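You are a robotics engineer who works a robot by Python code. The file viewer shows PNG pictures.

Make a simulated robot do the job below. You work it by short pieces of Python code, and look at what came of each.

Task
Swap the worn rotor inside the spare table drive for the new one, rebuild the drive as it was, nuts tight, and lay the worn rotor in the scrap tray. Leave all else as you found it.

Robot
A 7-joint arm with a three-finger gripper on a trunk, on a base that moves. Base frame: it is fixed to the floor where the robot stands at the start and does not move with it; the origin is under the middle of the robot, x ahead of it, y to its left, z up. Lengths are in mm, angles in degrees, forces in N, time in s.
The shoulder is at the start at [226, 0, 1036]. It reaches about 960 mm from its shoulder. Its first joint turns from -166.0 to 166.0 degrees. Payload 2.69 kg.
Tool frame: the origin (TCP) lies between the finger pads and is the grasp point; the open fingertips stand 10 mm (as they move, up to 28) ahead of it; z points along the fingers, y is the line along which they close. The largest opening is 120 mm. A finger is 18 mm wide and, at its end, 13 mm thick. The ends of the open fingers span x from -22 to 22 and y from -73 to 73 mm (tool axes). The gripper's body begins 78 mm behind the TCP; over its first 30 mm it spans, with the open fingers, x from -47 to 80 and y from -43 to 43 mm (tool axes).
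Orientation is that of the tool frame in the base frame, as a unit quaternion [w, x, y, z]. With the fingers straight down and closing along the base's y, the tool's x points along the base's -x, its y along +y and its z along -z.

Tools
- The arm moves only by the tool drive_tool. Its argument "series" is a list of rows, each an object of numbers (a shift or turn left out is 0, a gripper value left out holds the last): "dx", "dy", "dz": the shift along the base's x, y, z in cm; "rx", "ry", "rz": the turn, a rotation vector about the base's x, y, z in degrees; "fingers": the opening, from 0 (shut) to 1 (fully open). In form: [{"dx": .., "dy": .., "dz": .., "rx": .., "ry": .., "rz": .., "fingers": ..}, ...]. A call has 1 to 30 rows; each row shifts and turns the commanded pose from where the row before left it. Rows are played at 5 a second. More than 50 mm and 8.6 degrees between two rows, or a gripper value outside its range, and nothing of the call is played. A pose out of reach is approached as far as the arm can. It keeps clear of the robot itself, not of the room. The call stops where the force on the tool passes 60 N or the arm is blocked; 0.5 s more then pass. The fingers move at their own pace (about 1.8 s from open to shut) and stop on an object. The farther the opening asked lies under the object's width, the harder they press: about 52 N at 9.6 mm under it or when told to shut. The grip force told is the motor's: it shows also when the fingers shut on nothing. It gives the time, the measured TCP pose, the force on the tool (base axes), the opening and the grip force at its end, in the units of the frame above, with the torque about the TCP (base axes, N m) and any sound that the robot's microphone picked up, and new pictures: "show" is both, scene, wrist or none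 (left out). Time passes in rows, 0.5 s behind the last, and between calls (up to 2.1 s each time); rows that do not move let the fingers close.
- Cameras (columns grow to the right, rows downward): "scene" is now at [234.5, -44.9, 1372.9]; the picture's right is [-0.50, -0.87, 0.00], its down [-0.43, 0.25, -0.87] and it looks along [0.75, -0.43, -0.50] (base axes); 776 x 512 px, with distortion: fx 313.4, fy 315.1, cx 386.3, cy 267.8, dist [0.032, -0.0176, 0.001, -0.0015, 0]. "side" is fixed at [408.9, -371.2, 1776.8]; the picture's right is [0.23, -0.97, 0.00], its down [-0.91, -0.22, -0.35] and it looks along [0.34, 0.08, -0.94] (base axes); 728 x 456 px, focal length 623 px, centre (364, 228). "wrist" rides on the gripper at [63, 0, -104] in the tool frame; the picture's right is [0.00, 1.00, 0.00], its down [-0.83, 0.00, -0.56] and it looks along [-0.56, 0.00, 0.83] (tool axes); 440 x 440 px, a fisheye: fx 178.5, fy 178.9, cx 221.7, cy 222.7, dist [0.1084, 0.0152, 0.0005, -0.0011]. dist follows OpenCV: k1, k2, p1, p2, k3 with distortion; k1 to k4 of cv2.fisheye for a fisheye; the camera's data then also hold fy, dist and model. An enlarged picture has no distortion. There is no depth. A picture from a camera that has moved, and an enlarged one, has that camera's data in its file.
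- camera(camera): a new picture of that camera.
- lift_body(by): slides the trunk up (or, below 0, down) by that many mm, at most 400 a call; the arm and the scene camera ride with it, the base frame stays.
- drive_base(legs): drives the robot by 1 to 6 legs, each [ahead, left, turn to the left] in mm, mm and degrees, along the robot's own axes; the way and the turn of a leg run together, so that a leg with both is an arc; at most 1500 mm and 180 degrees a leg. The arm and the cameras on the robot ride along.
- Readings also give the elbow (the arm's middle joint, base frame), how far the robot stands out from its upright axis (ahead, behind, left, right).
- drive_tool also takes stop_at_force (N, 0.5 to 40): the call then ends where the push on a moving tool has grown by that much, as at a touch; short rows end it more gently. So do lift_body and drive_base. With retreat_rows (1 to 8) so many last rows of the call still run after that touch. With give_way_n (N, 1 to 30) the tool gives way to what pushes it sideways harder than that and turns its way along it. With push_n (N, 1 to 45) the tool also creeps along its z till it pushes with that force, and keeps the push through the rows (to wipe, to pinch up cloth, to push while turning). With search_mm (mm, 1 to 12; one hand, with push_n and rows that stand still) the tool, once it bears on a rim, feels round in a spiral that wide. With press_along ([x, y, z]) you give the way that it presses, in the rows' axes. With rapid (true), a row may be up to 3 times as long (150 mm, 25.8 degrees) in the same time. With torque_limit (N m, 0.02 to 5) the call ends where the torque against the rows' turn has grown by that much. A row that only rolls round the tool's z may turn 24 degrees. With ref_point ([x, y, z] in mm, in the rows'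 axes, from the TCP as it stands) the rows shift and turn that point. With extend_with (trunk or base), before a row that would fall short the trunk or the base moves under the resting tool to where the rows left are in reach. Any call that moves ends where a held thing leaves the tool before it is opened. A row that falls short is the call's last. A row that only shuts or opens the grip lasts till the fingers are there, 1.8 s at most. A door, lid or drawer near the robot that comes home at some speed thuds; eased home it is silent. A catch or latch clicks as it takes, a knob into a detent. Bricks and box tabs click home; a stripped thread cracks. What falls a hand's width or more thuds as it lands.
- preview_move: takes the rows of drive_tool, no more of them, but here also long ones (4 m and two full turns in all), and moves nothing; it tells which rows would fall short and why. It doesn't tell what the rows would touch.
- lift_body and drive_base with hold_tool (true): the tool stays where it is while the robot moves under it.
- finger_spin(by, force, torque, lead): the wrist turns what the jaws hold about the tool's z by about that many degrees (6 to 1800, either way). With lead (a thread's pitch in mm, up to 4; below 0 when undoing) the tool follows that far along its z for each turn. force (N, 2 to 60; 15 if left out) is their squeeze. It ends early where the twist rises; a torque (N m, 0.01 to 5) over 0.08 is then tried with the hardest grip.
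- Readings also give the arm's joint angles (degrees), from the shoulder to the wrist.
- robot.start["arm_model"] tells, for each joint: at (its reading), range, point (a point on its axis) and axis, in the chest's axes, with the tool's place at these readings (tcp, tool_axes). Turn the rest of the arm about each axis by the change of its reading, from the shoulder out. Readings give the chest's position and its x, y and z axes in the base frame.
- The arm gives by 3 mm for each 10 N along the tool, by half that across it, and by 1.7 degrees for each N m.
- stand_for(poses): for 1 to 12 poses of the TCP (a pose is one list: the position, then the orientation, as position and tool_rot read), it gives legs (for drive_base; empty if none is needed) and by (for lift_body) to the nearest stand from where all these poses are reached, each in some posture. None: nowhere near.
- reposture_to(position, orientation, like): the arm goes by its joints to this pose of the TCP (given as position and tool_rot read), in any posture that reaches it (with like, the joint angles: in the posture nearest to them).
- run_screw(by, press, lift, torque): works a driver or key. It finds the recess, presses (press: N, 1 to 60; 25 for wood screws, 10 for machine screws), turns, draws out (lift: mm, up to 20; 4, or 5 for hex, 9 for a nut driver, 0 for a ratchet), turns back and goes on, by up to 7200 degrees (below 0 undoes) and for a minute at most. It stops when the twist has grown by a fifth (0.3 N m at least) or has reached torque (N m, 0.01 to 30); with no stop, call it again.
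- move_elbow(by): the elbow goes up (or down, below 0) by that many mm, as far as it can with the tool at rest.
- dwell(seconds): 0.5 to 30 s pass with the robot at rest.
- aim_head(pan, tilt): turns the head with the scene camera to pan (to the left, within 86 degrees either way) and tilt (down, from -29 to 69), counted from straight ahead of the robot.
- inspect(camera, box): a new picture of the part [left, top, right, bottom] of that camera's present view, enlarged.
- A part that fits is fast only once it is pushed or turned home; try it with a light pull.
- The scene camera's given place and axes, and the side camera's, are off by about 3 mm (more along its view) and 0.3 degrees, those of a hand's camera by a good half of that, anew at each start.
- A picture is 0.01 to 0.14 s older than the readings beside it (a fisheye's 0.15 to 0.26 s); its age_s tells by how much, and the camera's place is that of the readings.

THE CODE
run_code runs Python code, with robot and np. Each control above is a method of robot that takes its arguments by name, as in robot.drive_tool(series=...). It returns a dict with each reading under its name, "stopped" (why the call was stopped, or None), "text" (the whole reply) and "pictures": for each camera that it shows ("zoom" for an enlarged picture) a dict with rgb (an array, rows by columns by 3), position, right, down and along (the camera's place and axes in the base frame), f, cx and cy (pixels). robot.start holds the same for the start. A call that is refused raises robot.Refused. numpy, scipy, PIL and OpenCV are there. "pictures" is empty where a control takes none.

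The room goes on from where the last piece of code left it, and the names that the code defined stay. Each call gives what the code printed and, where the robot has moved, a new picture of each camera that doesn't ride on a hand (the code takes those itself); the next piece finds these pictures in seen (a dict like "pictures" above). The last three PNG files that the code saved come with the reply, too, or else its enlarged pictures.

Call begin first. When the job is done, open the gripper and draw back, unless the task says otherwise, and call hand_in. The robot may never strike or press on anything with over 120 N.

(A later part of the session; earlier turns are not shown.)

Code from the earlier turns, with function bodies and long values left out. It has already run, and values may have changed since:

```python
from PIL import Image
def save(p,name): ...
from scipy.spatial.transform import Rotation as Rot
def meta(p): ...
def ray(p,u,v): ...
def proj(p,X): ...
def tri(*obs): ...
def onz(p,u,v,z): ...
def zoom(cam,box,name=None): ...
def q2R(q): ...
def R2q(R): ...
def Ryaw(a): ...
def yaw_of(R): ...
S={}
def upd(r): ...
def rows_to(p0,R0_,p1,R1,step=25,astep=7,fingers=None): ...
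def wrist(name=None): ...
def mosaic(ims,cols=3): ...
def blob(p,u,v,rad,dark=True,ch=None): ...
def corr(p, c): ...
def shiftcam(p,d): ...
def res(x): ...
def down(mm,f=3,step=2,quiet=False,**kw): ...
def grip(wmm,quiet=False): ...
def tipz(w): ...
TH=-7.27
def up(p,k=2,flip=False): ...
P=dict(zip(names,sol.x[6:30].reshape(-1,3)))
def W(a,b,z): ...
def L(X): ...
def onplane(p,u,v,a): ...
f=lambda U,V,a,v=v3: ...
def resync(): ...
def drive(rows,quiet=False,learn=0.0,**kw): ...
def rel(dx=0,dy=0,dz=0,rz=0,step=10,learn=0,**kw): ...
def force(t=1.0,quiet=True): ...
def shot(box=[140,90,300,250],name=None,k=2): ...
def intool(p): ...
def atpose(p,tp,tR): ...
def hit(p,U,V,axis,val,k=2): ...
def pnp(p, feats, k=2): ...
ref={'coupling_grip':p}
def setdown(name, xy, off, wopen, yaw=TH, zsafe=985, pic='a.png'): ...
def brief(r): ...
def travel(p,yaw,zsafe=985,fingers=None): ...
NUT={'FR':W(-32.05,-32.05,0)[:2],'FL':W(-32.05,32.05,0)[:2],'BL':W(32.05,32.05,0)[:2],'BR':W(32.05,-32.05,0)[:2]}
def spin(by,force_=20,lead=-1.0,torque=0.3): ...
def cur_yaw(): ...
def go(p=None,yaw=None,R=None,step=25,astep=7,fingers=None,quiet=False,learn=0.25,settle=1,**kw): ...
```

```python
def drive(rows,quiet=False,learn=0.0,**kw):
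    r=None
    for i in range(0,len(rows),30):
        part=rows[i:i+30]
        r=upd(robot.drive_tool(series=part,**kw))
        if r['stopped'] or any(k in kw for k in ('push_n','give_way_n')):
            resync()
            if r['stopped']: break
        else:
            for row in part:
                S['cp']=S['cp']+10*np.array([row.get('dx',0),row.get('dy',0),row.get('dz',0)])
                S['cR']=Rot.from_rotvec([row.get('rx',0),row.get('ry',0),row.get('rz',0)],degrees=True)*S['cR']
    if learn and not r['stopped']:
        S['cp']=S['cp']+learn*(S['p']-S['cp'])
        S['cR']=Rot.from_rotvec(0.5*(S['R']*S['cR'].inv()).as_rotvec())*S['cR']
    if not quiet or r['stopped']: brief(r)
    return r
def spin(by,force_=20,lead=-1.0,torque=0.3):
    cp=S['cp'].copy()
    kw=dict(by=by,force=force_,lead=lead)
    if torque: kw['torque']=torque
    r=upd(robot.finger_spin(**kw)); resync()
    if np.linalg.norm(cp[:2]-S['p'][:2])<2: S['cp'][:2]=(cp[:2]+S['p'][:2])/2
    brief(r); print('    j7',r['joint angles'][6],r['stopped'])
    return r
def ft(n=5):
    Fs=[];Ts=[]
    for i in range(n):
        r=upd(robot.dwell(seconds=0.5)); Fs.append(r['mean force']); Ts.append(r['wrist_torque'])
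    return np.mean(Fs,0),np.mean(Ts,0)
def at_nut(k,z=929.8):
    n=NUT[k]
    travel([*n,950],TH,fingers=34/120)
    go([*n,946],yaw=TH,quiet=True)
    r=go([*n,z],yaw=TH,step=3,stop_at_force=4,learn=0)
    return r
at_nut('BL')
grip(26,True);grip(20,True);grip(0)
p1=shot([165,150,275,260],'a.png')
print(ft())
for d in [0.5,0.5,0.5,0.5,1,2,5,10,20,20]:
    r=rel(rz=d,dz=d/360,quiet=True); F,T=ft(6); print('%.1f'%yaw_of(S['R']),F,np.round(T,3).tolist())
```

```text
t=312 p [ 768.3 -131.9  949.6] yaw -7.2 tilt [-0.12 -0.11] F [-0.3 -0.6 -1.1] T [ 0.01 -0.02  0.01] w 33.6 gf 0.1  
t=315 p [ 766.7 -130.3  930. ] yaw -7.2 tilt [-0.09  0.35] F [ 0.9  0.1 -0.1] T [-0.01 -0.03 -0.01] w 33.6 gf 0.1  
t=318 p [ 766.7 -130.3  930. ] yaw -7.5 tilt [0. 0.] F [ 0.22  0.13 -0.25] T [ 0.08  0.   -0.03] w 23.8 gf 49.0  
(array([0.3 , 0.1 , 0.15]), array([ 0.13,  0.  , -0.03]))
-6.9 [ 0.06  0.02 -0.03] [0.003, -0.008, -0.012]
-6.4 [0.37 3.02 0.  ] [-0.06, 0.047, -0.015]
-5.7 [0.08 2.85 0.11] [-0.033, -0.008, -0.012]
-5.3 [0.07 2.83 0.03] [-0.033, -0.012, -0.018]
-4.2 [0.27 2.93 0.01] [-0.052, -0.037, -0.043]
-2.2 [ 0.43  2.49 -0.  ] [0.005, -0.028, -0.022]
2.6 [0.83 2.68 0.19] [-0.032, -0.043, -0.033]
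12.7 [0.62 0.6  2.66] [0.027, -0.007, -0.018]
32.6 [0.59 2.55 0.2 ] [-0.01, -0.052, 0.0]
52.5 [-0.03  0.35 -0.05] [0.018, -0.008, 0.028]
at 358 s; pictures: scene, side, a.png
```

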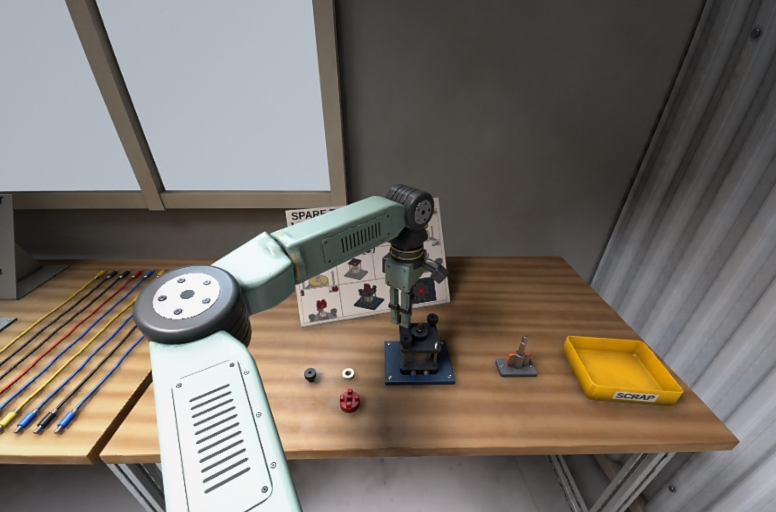

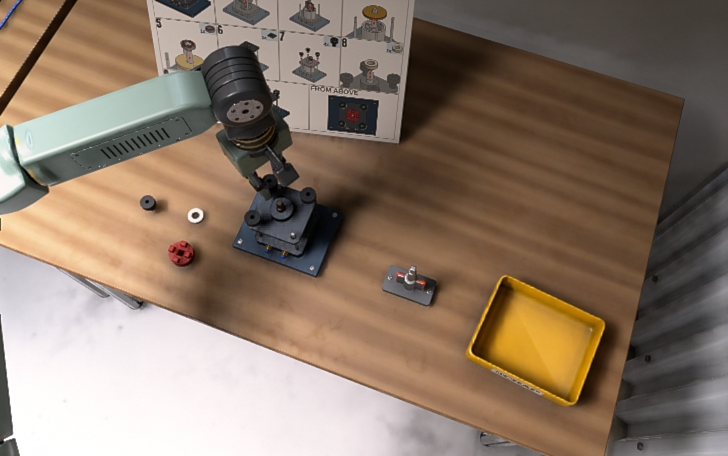

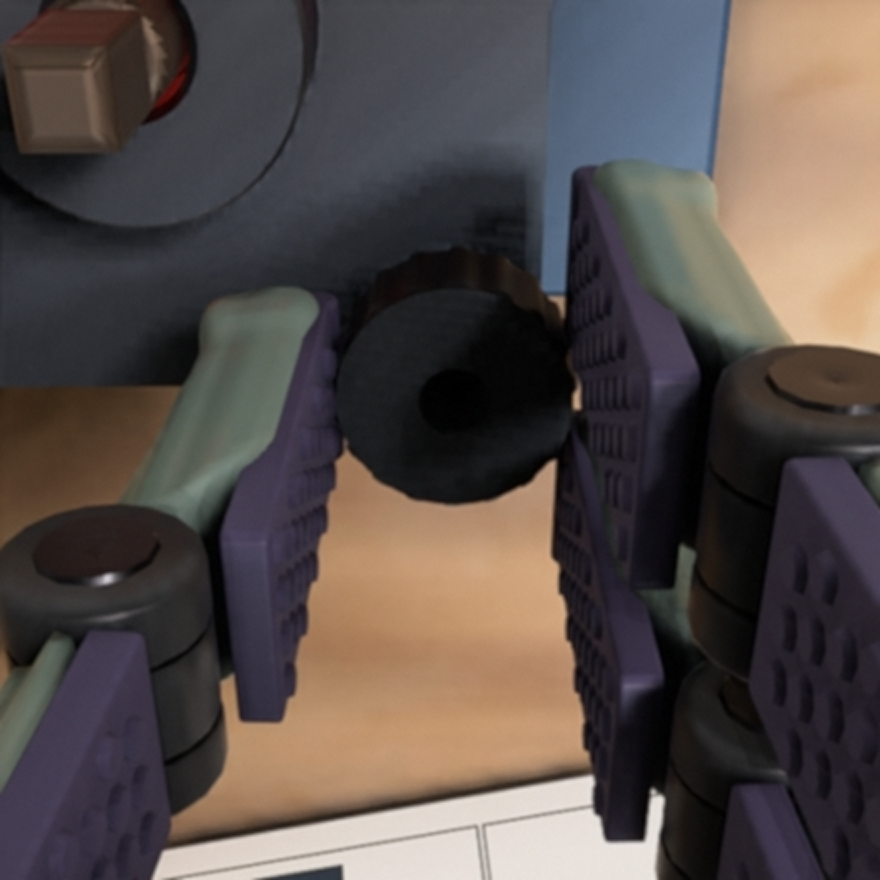

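```python
def unscrew(k,xy):
    tot=0
    for i in range(4):
        r=spin(-1800); tot+=r.get('fingers rolled',0)
        if r['stopped']: break
    print('total',tot)
    if not (r['stopped'] and 'come off' in r['stopped']): return False
    r=rel(dz=14,step=2,stop_at_force=6)
    if r['stopped'] or r['grip_width']<20: return False
    go([*NUT[k],990],step=12,quiet=True,learn=0)
    go(yaw=TH,quiet=True)
    return setdown('n'+k,xy,46.5,34)
print(unscrew('BL',(785,80)))
zoom('scene',[385,295,455,365],'b.png')
```

```text
t=428 p [ 767.3 -130.5  933.9] yaw -77.5 tilt [ 0.43 -0.93] F [-0.25 -0.01 -0.12] T [0.01 0.03 0.02] w 36.1 gf 0.0  {'fingers rolled': -1130.0, 'strokes': 7}
    j7 -152.6 None
t=456 p [ 766.2 -130.   941. ] yaw -77.7 tilt [ 0.71 -0.57] F [-0.7 -1.1  0. ] T [-0.01  0.03 -0.03] w 24.2 gf 51.5 STOP:it has come off its thread and is still held {'fingers rolled': -360.0, 'strokes': 3}
    j7 -154.7 it has come off its thread and is still held
total -1490.0
t=458 p [ 765.5 -130.4  955. ] yaw -77.7 tilt [ 0.71 -0.57] F [-0.5 -0.5 -0.1] T [ 0.01 -0.02  0.01] w 24.2 gf 51.9  
t=474 p [785.4  79.3 847.3] yaw -7.2 tilt [-0.01 -0.23] F [-1.  -1.  -0.3] T [-0.02  0.01 -0.03] w 24.2 gf 51.4 STOP:stopped in row 12: the force on the tool changed by as much as was ask 
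t=475 p [785.4  79.3 847.3] yaw -7.2 tilt [-0.01 -0.23] F [0.15 0.18 0.2 ] T [0.   0.   0.01] w 24.2 gf 51.1  
t=477 p [785.4  79.3 847.2] yaw -7.2 tilt [-0.01 -0.23] F [-0.12  0.02  0.1 ] T [ 0.   -0.01  0.01] w 33.7 gf 0.3  
True
at 479 s; pictures: scene, side, a.png, b.png
```

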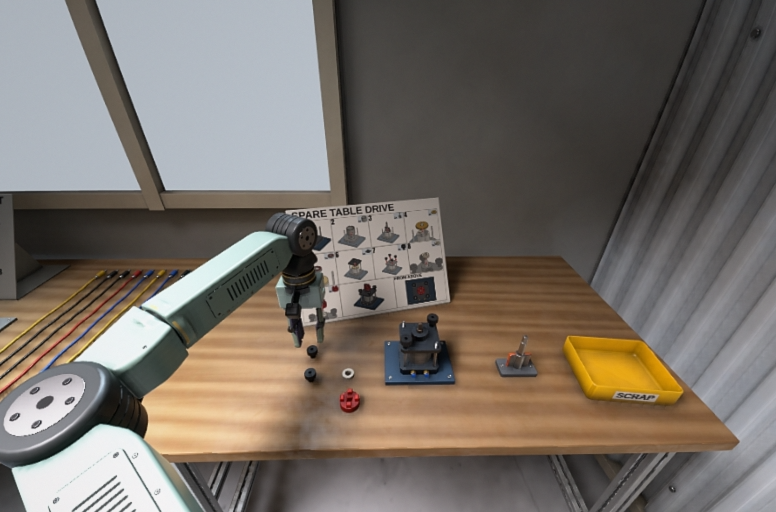

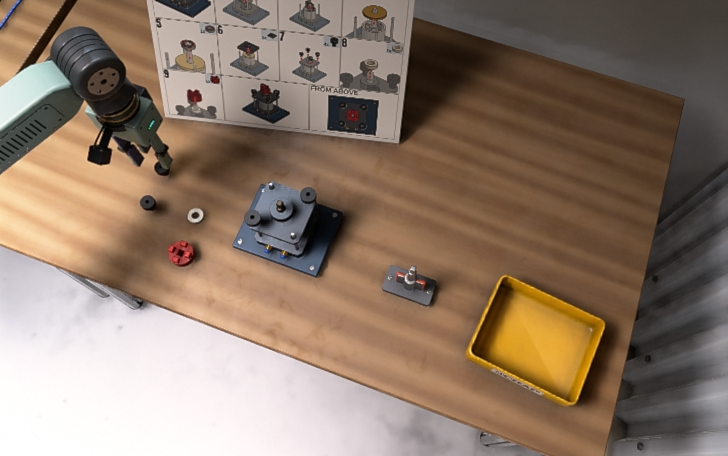

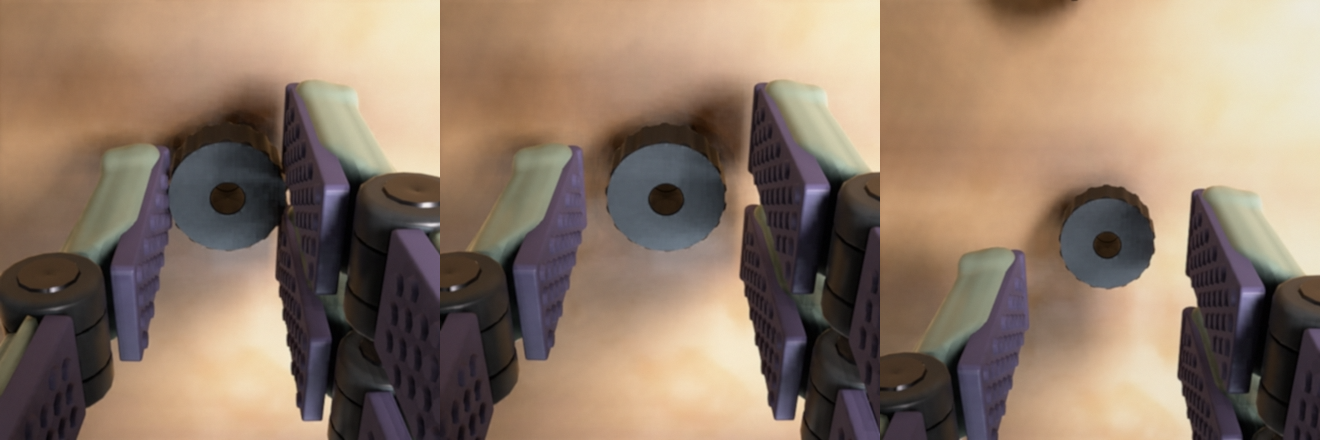

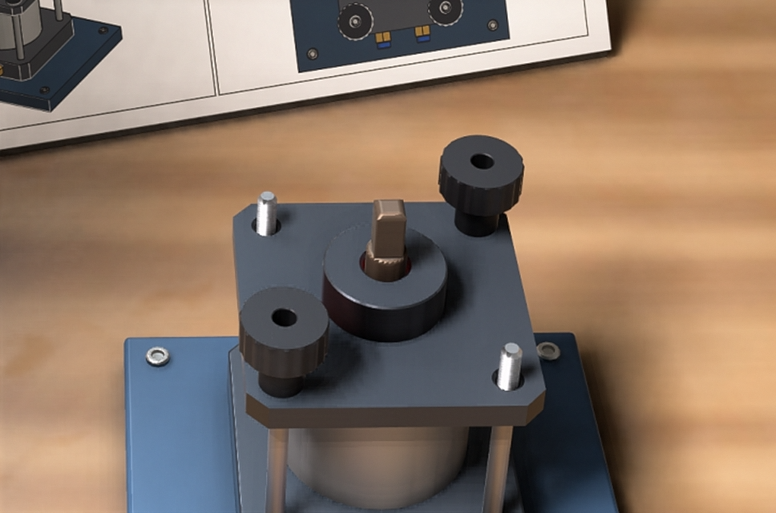

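```python
at_nut('FL')
grip(26,True);grip(20,True);grip(0)
p1=shot([165,150,275,260],'a.png')
F,T0=ft(6); print(F,T0)
for d in [1,1,1,1,2,2,2,3,3,4,5,5]:
    r=rel(rz=-d,quiet=True); F,T=ft(4); print('%.1f'%yaw_of(S['R']),F,np.round(T,3).tolist())
    if abs(T[2])>0.15: break
```

```text
t=485 p [ 703.6 -122.9  949.6] yaw -7.2 tilt [-0.01 -0.23] F [-0.3  0.1 -0.1] T [-0.01 -0.01  0.04] w 33.7 gf 0.0  
t=487 p [ 703.2 -122.9  927.5] yaw -7.8 tilt [0.02 0.34] F [ 0.1 -0.3 -0.8] T [-0.01 -0.05 -0.03] w 33.7 gf 0.1  
t=491 p [ 703.3 -122.9  927.6] yaw -7.5 tilt [0. 0.] F [ 0.1  -0.04  0.06] T [-0.08  0.01 -0.07] w 23.7 gf 48.9  
[ 0.33 -0.07 -0.02] [-0.05  0.   -0.01]
-8.4 [ 0.27 -0.   -0.01] [0.06, 0.01, 0.01]
-9.4 [ 0.17 -0.3  -0.01] [-0.012, 0.032, 0.02]
-10.3 [ 0.35 -0.36  0.03] [0.215, -0.02, 0.012]
-11.4 [-0.1  -0.01 -0.07] [0.153, -0.008, 0.005]
-13.4 [-0.52  0.05 -0.09] [-0.045, 0.028, 0.01]
-15.3 [-0.72  0.14 -0.02] [-0.095, 0.045, 0.048]
-17.2 [-0.69  0.44 -0.04] [-0.035, 0.048, 0.045]
-20.3 [-0.3  -0.12  0.  ] [0.042, -0.015, 0.05]
-23.4 [-0.28  0.28  0.1 ] [0.023, 0.01, -0.005]
-27.3 [-0.65  0.13 -0.01] [0.015, 0.018, 0.065]
-32.2 [-0.55  0.28 -0.12] [-0.088, 0.055, 0.038]
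-37.1 [-0.94 -0.04  0.  ] [-0.002, -0.008, 0.042]
at 525 s; pictures: scene, side, a.png
```

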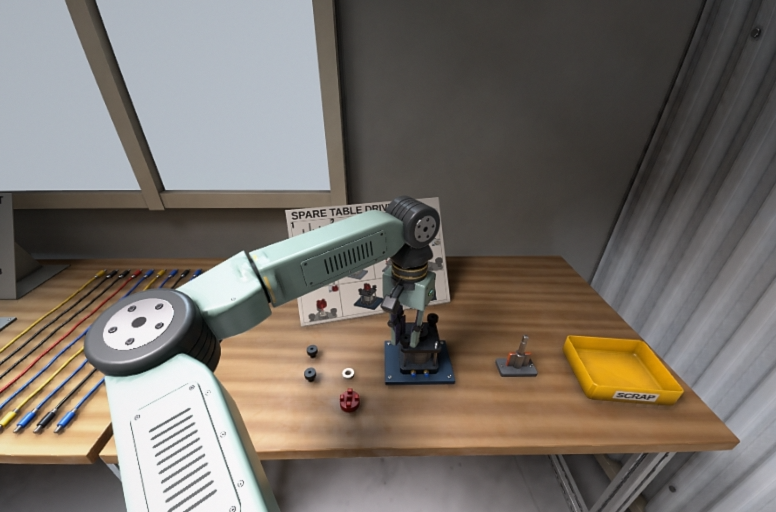

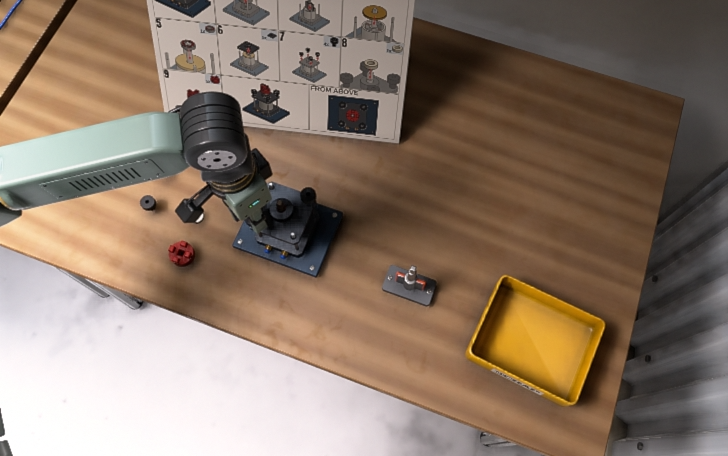

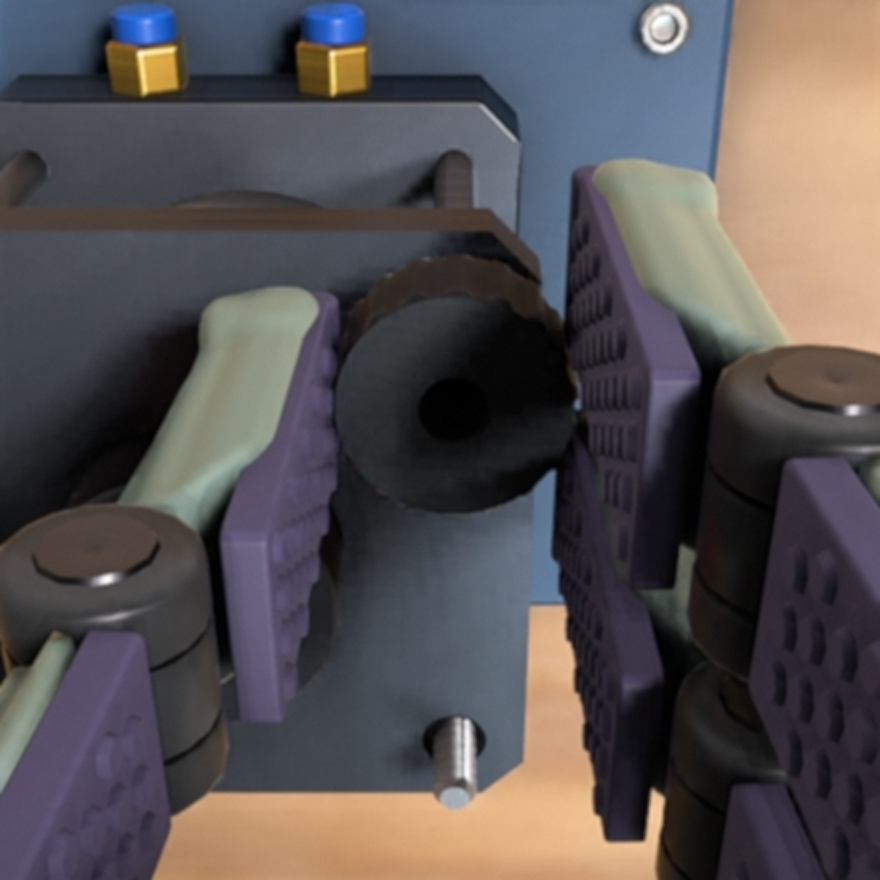

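```python
p2=shot([165,150,275,260])
Image.fromarray(mosaic([up(p1),up(p2)],2)).save('a.png')
r=spin(180,force_=20,lead=1.0,torque=0.12); print(r['text'])
```

```text
t=542 p [ 704.5 -122.1  928.8] yaw 140.8 tilt [-0.03  0.25] F [-0.06  0.02  0.04] T [ 0.01 -0.02 -0.02] w 35.5 gf 0.0 STOP:the twist at the wrist rose to the torque asked for {'fingers rolled': 1.0, 'strokes': 2}
    j7 -20.1 the twist at the wrist rose to the torque asked for
time: 542.3
position: [704.5, -122.1, 928.8]
tool_rot: [-0.002, 0.942, -0.335, -0.001]
contact_force: [0.0, 0.1, -0.1]
mean force: [-0.06, 0.02, 0.04]
wrist_torque: [0.01, -0.02, -0.02]
grip_width: 35.5
grasp_force: 0.0
joint angles: [-38.4, 119.6, 95.2, 101.5, 61.7, 80.0, -20.1]
elbow: [493.1, 168.4, 1210.9]
trunk travel left (down, up): [-613.0, 1.0]
robot x, y, heading: [-0.4, -2.0, -0.3]
stands out: [780.0, 306.0, 306.0, 306.0]
chest position: [125.6, 0.1, 1035.7]
chest axes: [[1.0, 0.0, 0.0], [0.0, 1.0, 0.0], [0.0, 0.0, 1.0]]
head pan, tilt: [-8.0, 32.1]
fingers rolled: 1.0
strokes: 2
stopped: the twist at the wrist rose to the torque asked for
at 542 s; pictures: scene, side, a.png
```

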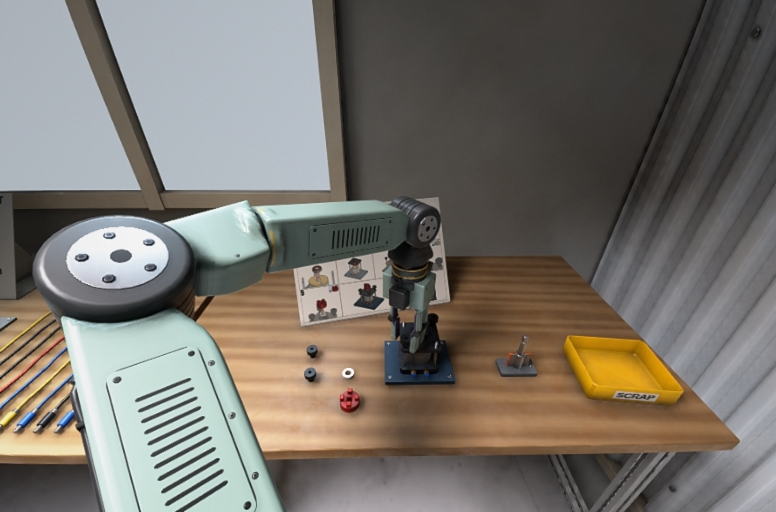

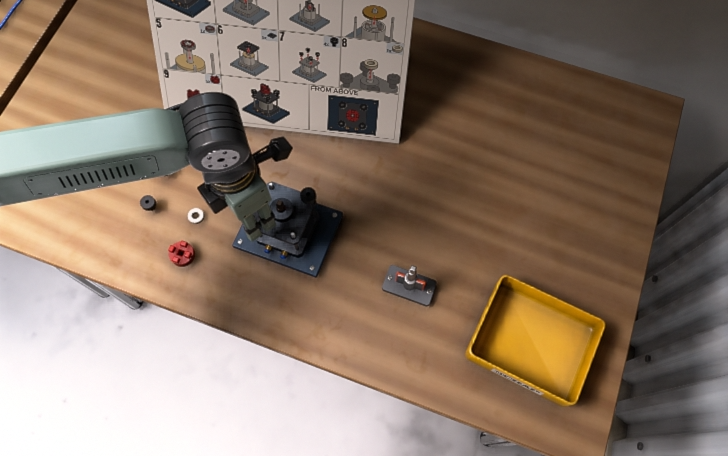

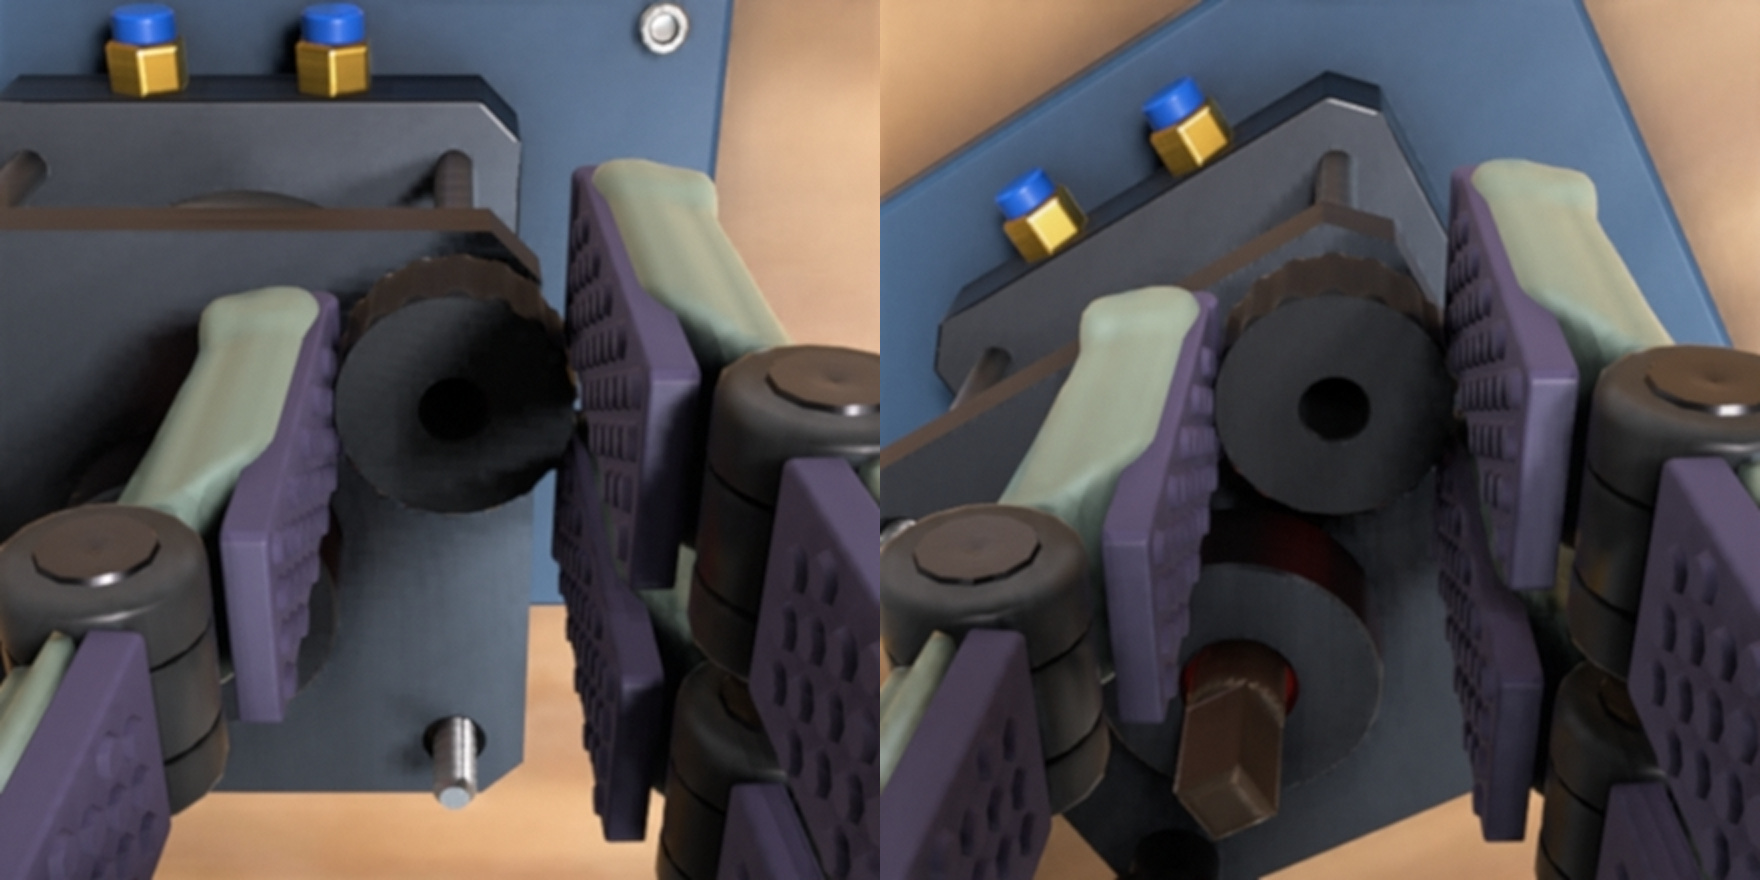

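```python
go([*NUT['FL'],930],yaw=TH,astep=8,learn=0)
print(unscrew('FL',(720,160)))
```

```text
t=547 p [ 704.9 -121.   930.3] yaw -7.3 tilt [-0.11  0.01] F [ 0.6 -0.4 -0.4] T [ 0.    0.02 -0.01] w 35.5 gf 0.5  
t=619 p [ 705.1 -122.4  933.7] yaw -86.8 tilt [ 0.08 -0.08] F [-0.23 -0.15 -0.01] T [-0.03  0.01  0.  ] w 37.1 gf 0.1  {'fingers rolled': -1180.0, 'strokes': 7}
    j7 -151.0 None
t=646 p [ 703.2 -122.7  939.3] yaw -86.9 tilt [ 0.09 -0.4 ] F [ 1.4  0.6 -0.2] T [-0.01  0.01  0.01] w 24.1 gf 51.6 STOP:it has come off its thread and is still held {'fingers rolled': -360.0, 'strokes': 3}
    j7 -152.2 it has come off its thread and is still held
total -1540.0
t=648 p [ 703.8 -121.   953.2] yaw -86.9 tilt [ 0.09 -0.4 ] F [0.3 0.5 0.7] T [ 0.    0.01 -0.03] w 24.1 gf 51.8  
t=666 p [720.5 160.2 844.7] yaw -7.2 tilt [-0.11  0.12] F [ 0.2 -0.4  0.1] T [-0.01 -0.01 -0.01] w 24.1 gf 51.7 STOP:stopped in row 17: the force on the tool changed by as much as was ask 
t=667 p [720.6 160.2 844.7] yaw -7.2 tilt [-0.11  0.12] F [-0.16  0.07  0.  ] T [ 0.    0.04 -0.01] w 24.1 gf 51.6  
t=669 p [720.6 160.2 844.7] yaw -7.2 tilt [-0.11  0.12] F [-0.13  0.07 -0.06] T [0.02 0.01 0.03] w 33.5 gf 0.1  
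True
at 671 s; pictures: scene, side, a.png
```

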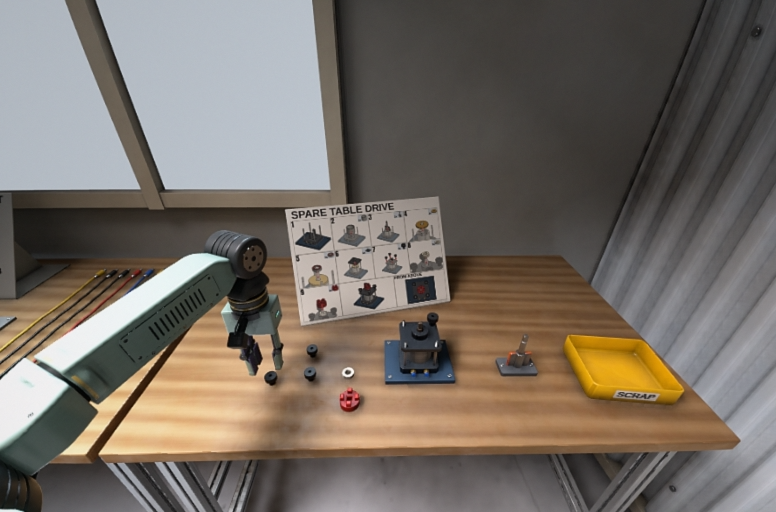

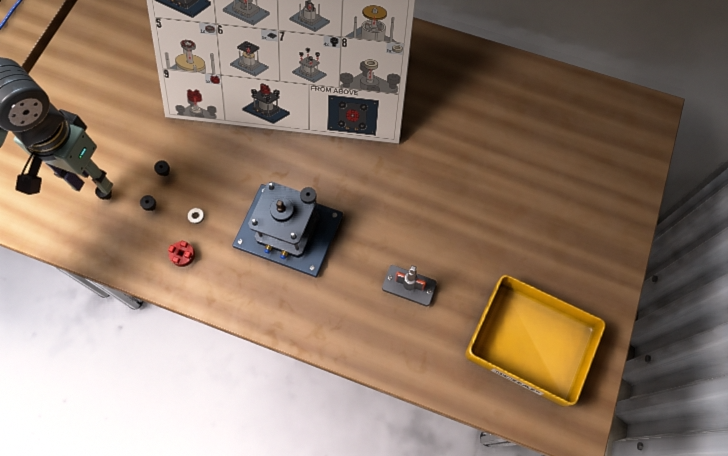

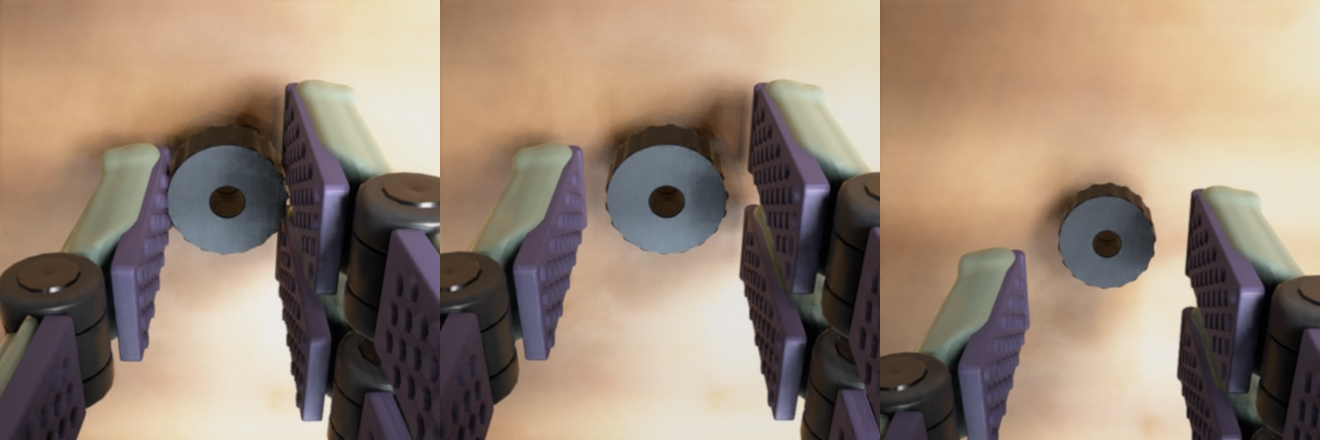

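```python
at_nut('BR')
print(unscrew('BR',(785,160)))
travel(W(0,0,965),TH,fingers=60/120)
p=shot([150,110,290,250],'b.png'); ref['plate_free']=p
```

```text
t=678 p [ 760.8 -194.6  948.6] yaw -7.2 tilt [ 0.32 -0.36] F [0.5 0.1 0.5] T [ 0.02 -0.02 -0.01] w 33.5 gf 0.1  
t=680 p [ 759.5 -194.1  930. ] yaw -7.3 tilt [-0.1   0.24] F [0.4 0.1 0.2] T [0.04 0.02 0.04] w 33.5 gf 0.1  
t=752 p [ 759.9 -193.9  933.2] yaw -87.9 tilt [0. 0.] F [-0.01 -0.05 -0.06] T [-0.02  0.04 -0.02] w 35.7 gf 0.1  {'fingers rolled': -1180.0, 'strokes': 7}
    j7 -149.4 None
t=780 p [ 759.5 -194.4  938.2] yaw -88.1 tilt [-0.16 -0.16] F [-0.2  0.4 -0.1] T [-0.01  0.    0.01] w 24.0 gf 51.9 STOP:it has come off its thread and is still held {'fingers rolled': -360.0, 'strokes': 3}
    j7 -150.8 it has come off its thread and is still held
total -1540.0
t=782 p [ 758.9 -194.7  952. ] yaw -88.1 tilt [-0.16 -0.16] F [-0.3 -1.  -0.8] T [ 0.03 -0.02 -0.01] w 24.0 gf 51.7  
t=801 p [785.1 160.6 845.4] yaw -7.2 tilt [-0.1   0.24] F [-0.1 -0.5  1. ] T [ 0.02 -0.01  0.  ] w 24.0 gf 51.9 STOP:stopped in row 15: the force on the tool changed by as much as was ask 
t=801 p [785.1 160.6 845.4] yaw -7.2 tilt [-0.1   0.24] F [ 0.04  0.02 -0.04] T [-0.02  0.    0.04] w 24.0 gf 51.4  
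t=803 p [785.1 160.6 845.4] yaw -7.2 tilt [-0.1   0.24] F [-0.32  0.33  0.12] T [-0.03  0.01 -0.01] w 33.5 gf 0.1  
True
t=812 p [ 732.  -159.6  963.7] yaw -7.1 tilt [-0.12 -0.11] F [-0.2  0.2  0.2] T [ 0.04  0.   -0.03] w 59.4 gf 0.0
at 812 s; pictures: scene, side, a.png, b.png
```

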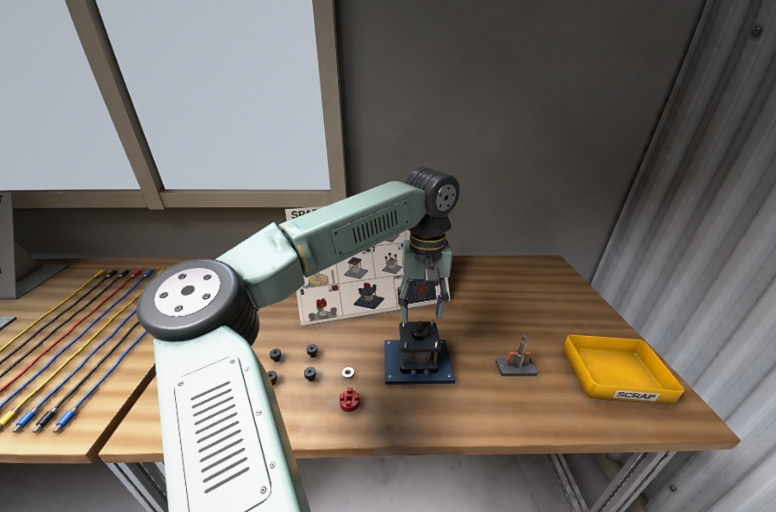

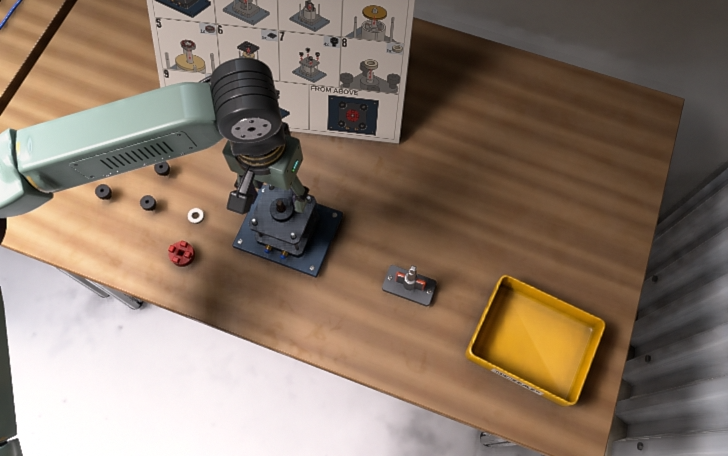

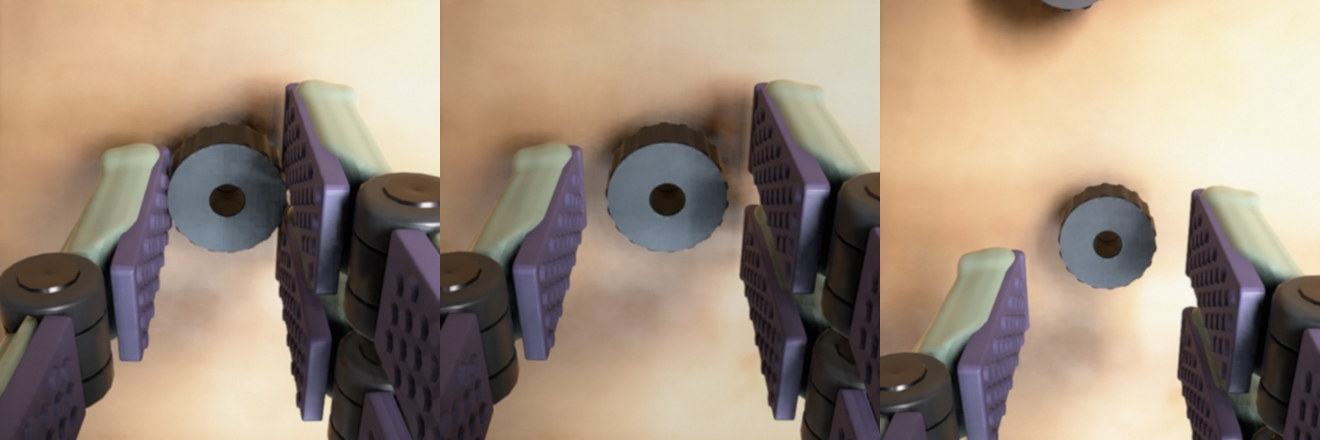

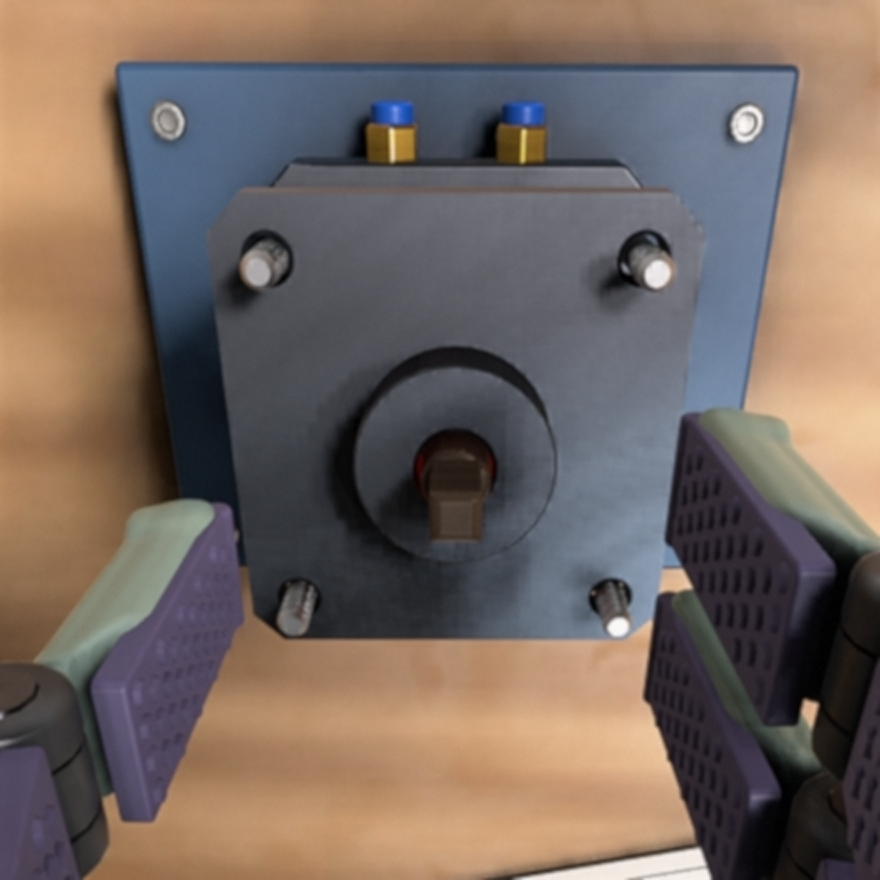

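```python
def feats_auto(p,keys=('sFR','sFL','sBR','sBL'),rad=None):
    out=[]
    q=atpose(p,p['tp'],p['tR'])
    for k in keys:
        u,v=proj(q,P[k])[0]
        rr=(rad or 5.5*p['f']/((P[k]-q['position'])@q['along'])+4)
        if rr<u<440-rr and rr<v<440-rr:
            uu,vv=blob(p,u,v,rr,dark=False,ch=0); out.append((P[k],2*uu+.5,2*vv+.5))
    return out
fe=feats_auto(p,('sFR','sFL')); print(fe)
tp,tR,e=pnp(p,fe); print(L(tp),e,L(p['tp']),L(p['cp']))
q=atpose(p,tp,tR)
# stud tops: solve height from known xy
for k,(U,V) in dict(FR=(257,270),FL=(657,273),BR=(291,623),BL=(617,625)).items():
    o,d=ray(q,(U-.5)/2,(V-.5)/2); t=((NUT[k]-o[:2])@d[:2])/(d[:2]@d[:2]); print(k,L(o+t*d))
grip(44,True)
go(W(0,0,945),yaw=TH,step=6)
go(W(0,0,915),step=3,stop_at_force=4,learn=0)
grip(37);grip(31);grip(27)
p1=shot([140,110,300,270]); ref['plate_grip']=p1
r=rel(dz=14,step=1.5,stop_at_force=12); force(quiet=False)
p2=shot([140,110,300,270])
Image.fromarray(mosaic([up(p1),up(p2)],2)).save('a.png')
zoom('scene',[385,305,455,375],'b.png')
```

```text
[(array([ 674.59, -216.12,  813.49]), np.float64(167.7), np.float64(120.1936170212766)), (array([690.99, -88.57, 813.55]), np.float64(746.5462962962963), np.float64(123.19444444444444))]
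[  0.03  -0.9  964.31] 0.12475669360942368 [  0.42  -0.54 963.5 ] [  0.11  -0.21 964.67]
FR [-32.22 -32.2  897.14]
FL [-32.11  32.1  897.36]
BR [ 31.97 -32.28 896.92]
BL [ 32.08  31.96 896.93]
t=815 p [ 731.3 -157.1  945.5] yaw -7.1 tilt [-0.12 -0.11] F [-0.2  0.1  0. ] T [ 0.01 -0.02  0.01] w 43.5 gf 0.1  
t=818 p [ 731.3 -158.7  915.9] yaw -7.1 tilt [-0.12 -0.11] F [-0.1  0.  -0.2] T [-0.01  0.01  0.02] w 43.5 gf 0.1  
t=819 p [ 731.9 -158.5  914.9] yaw -7.2 tilt [ 0.45 -0.14] F [-0.21  0.31  0.27] T [0.02 0.01 0.  ] w 36.9 gf 0.1  
t=820 p [ 731.9 -158.4  914.9] yaw -7.2 tilt [ 0.45 -0.14] F [ 0.16  0.05 -0.24] T [ 0.02  0.   -0.01] w 35.3 gf 20.2  
t=821 p [ 731.9 -158.4  914.9] yaw -7.2 tilt [ 0.44 -0.26] F [ 0.02 -0.28  0.13] T [ 0.    0.   -0.03] w 35.3 gf 40.4  
t=824 p [ 731.2 -158.1  928.5] yaw -7.2 tilt [ 0.44 -0.26] F [ 0.5  0.8 -2. ] T [ 0.01 -0.01  0.08] w 35.3 gf 40.0  
t=825 p [ 731.4 -158.1  928.9] yaw -7.2 tilt [ 0.45 -0.14] F [-0.17  0.01 -1.74] T [0.   0.02 0.  ] w 35.3 gf 40.0
at 825 s; pictures: scene, side, a.png, b.png
```

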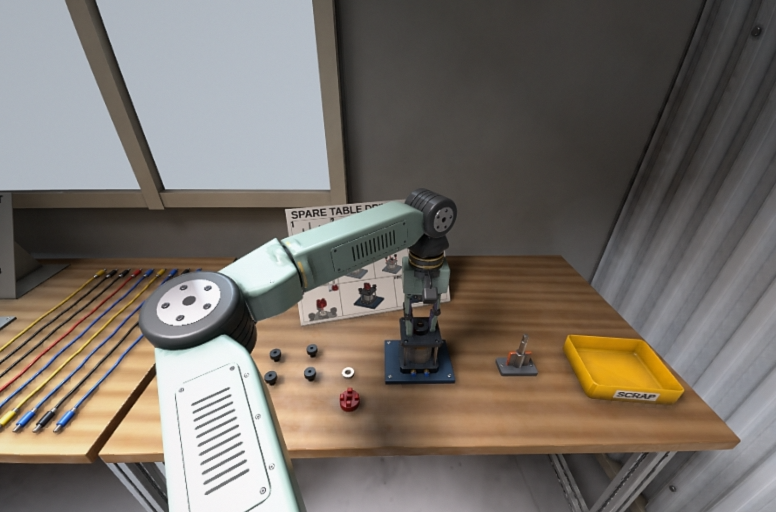

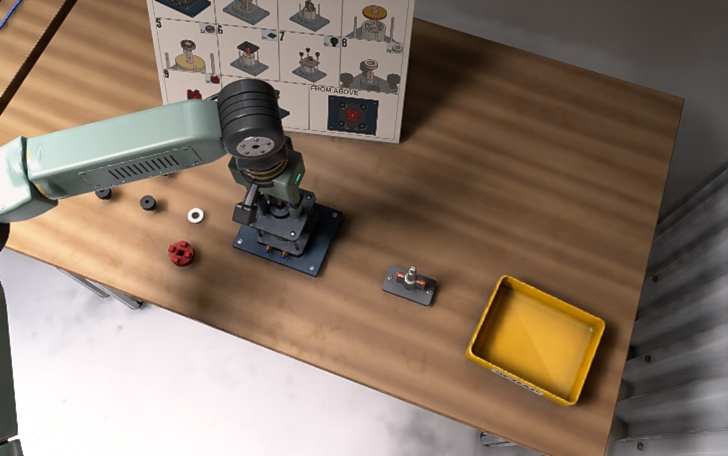

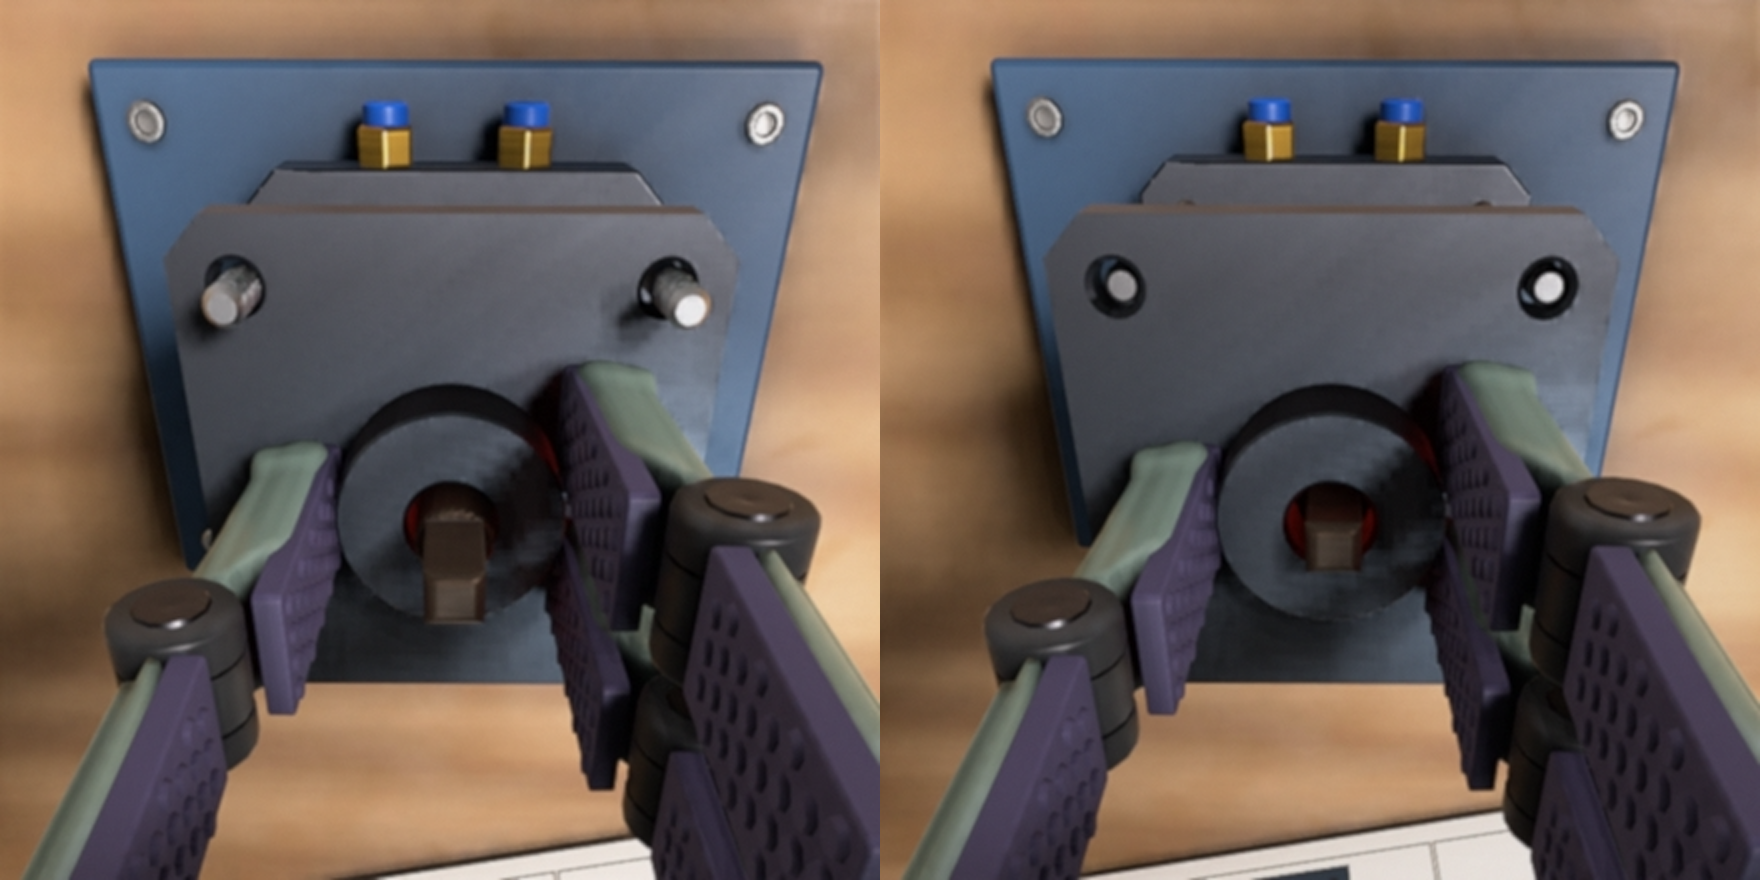

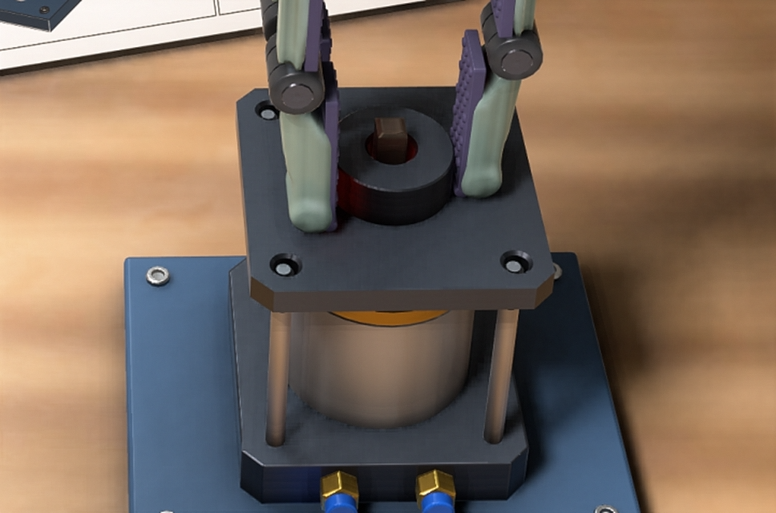

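```python
r=rel(dz=38,step=2.5,stop_at_force=6); force(quiet=False)
p2=shot([140,110,300,270]); ref['plate_lift']=p2
r=rel(dz=25,step=6); 
zoom('scene',[385,295,455,365],'b.png')
```

```text
t=829 p [ 731.2 -159.4  967.7] yaw -7.2 tilt [ 0.44 -0.26] F [ 0.5  0.4 -2.1] T [ 0.    0.02 -0.01] w 35.3 gf 39.9  
t=830 p [ 731.2 -159.4  967.5] yaw -7.2 tilt [ 0.45 -0.14] F [-0.23  0.17 -1.89] T [-0.01 -0.01  0.01] w 35.3 gf 40.4  
t=832 p [ 731.4 -158.   992.6] yaw -7.2 tilt [ 0.44 -0.26] F [-0.5  0.  -2. ] T [ 0.05 -0.01  0.04] w 35.3 gf 39.9
at 832 s; pictures: scene, side, b.png
```

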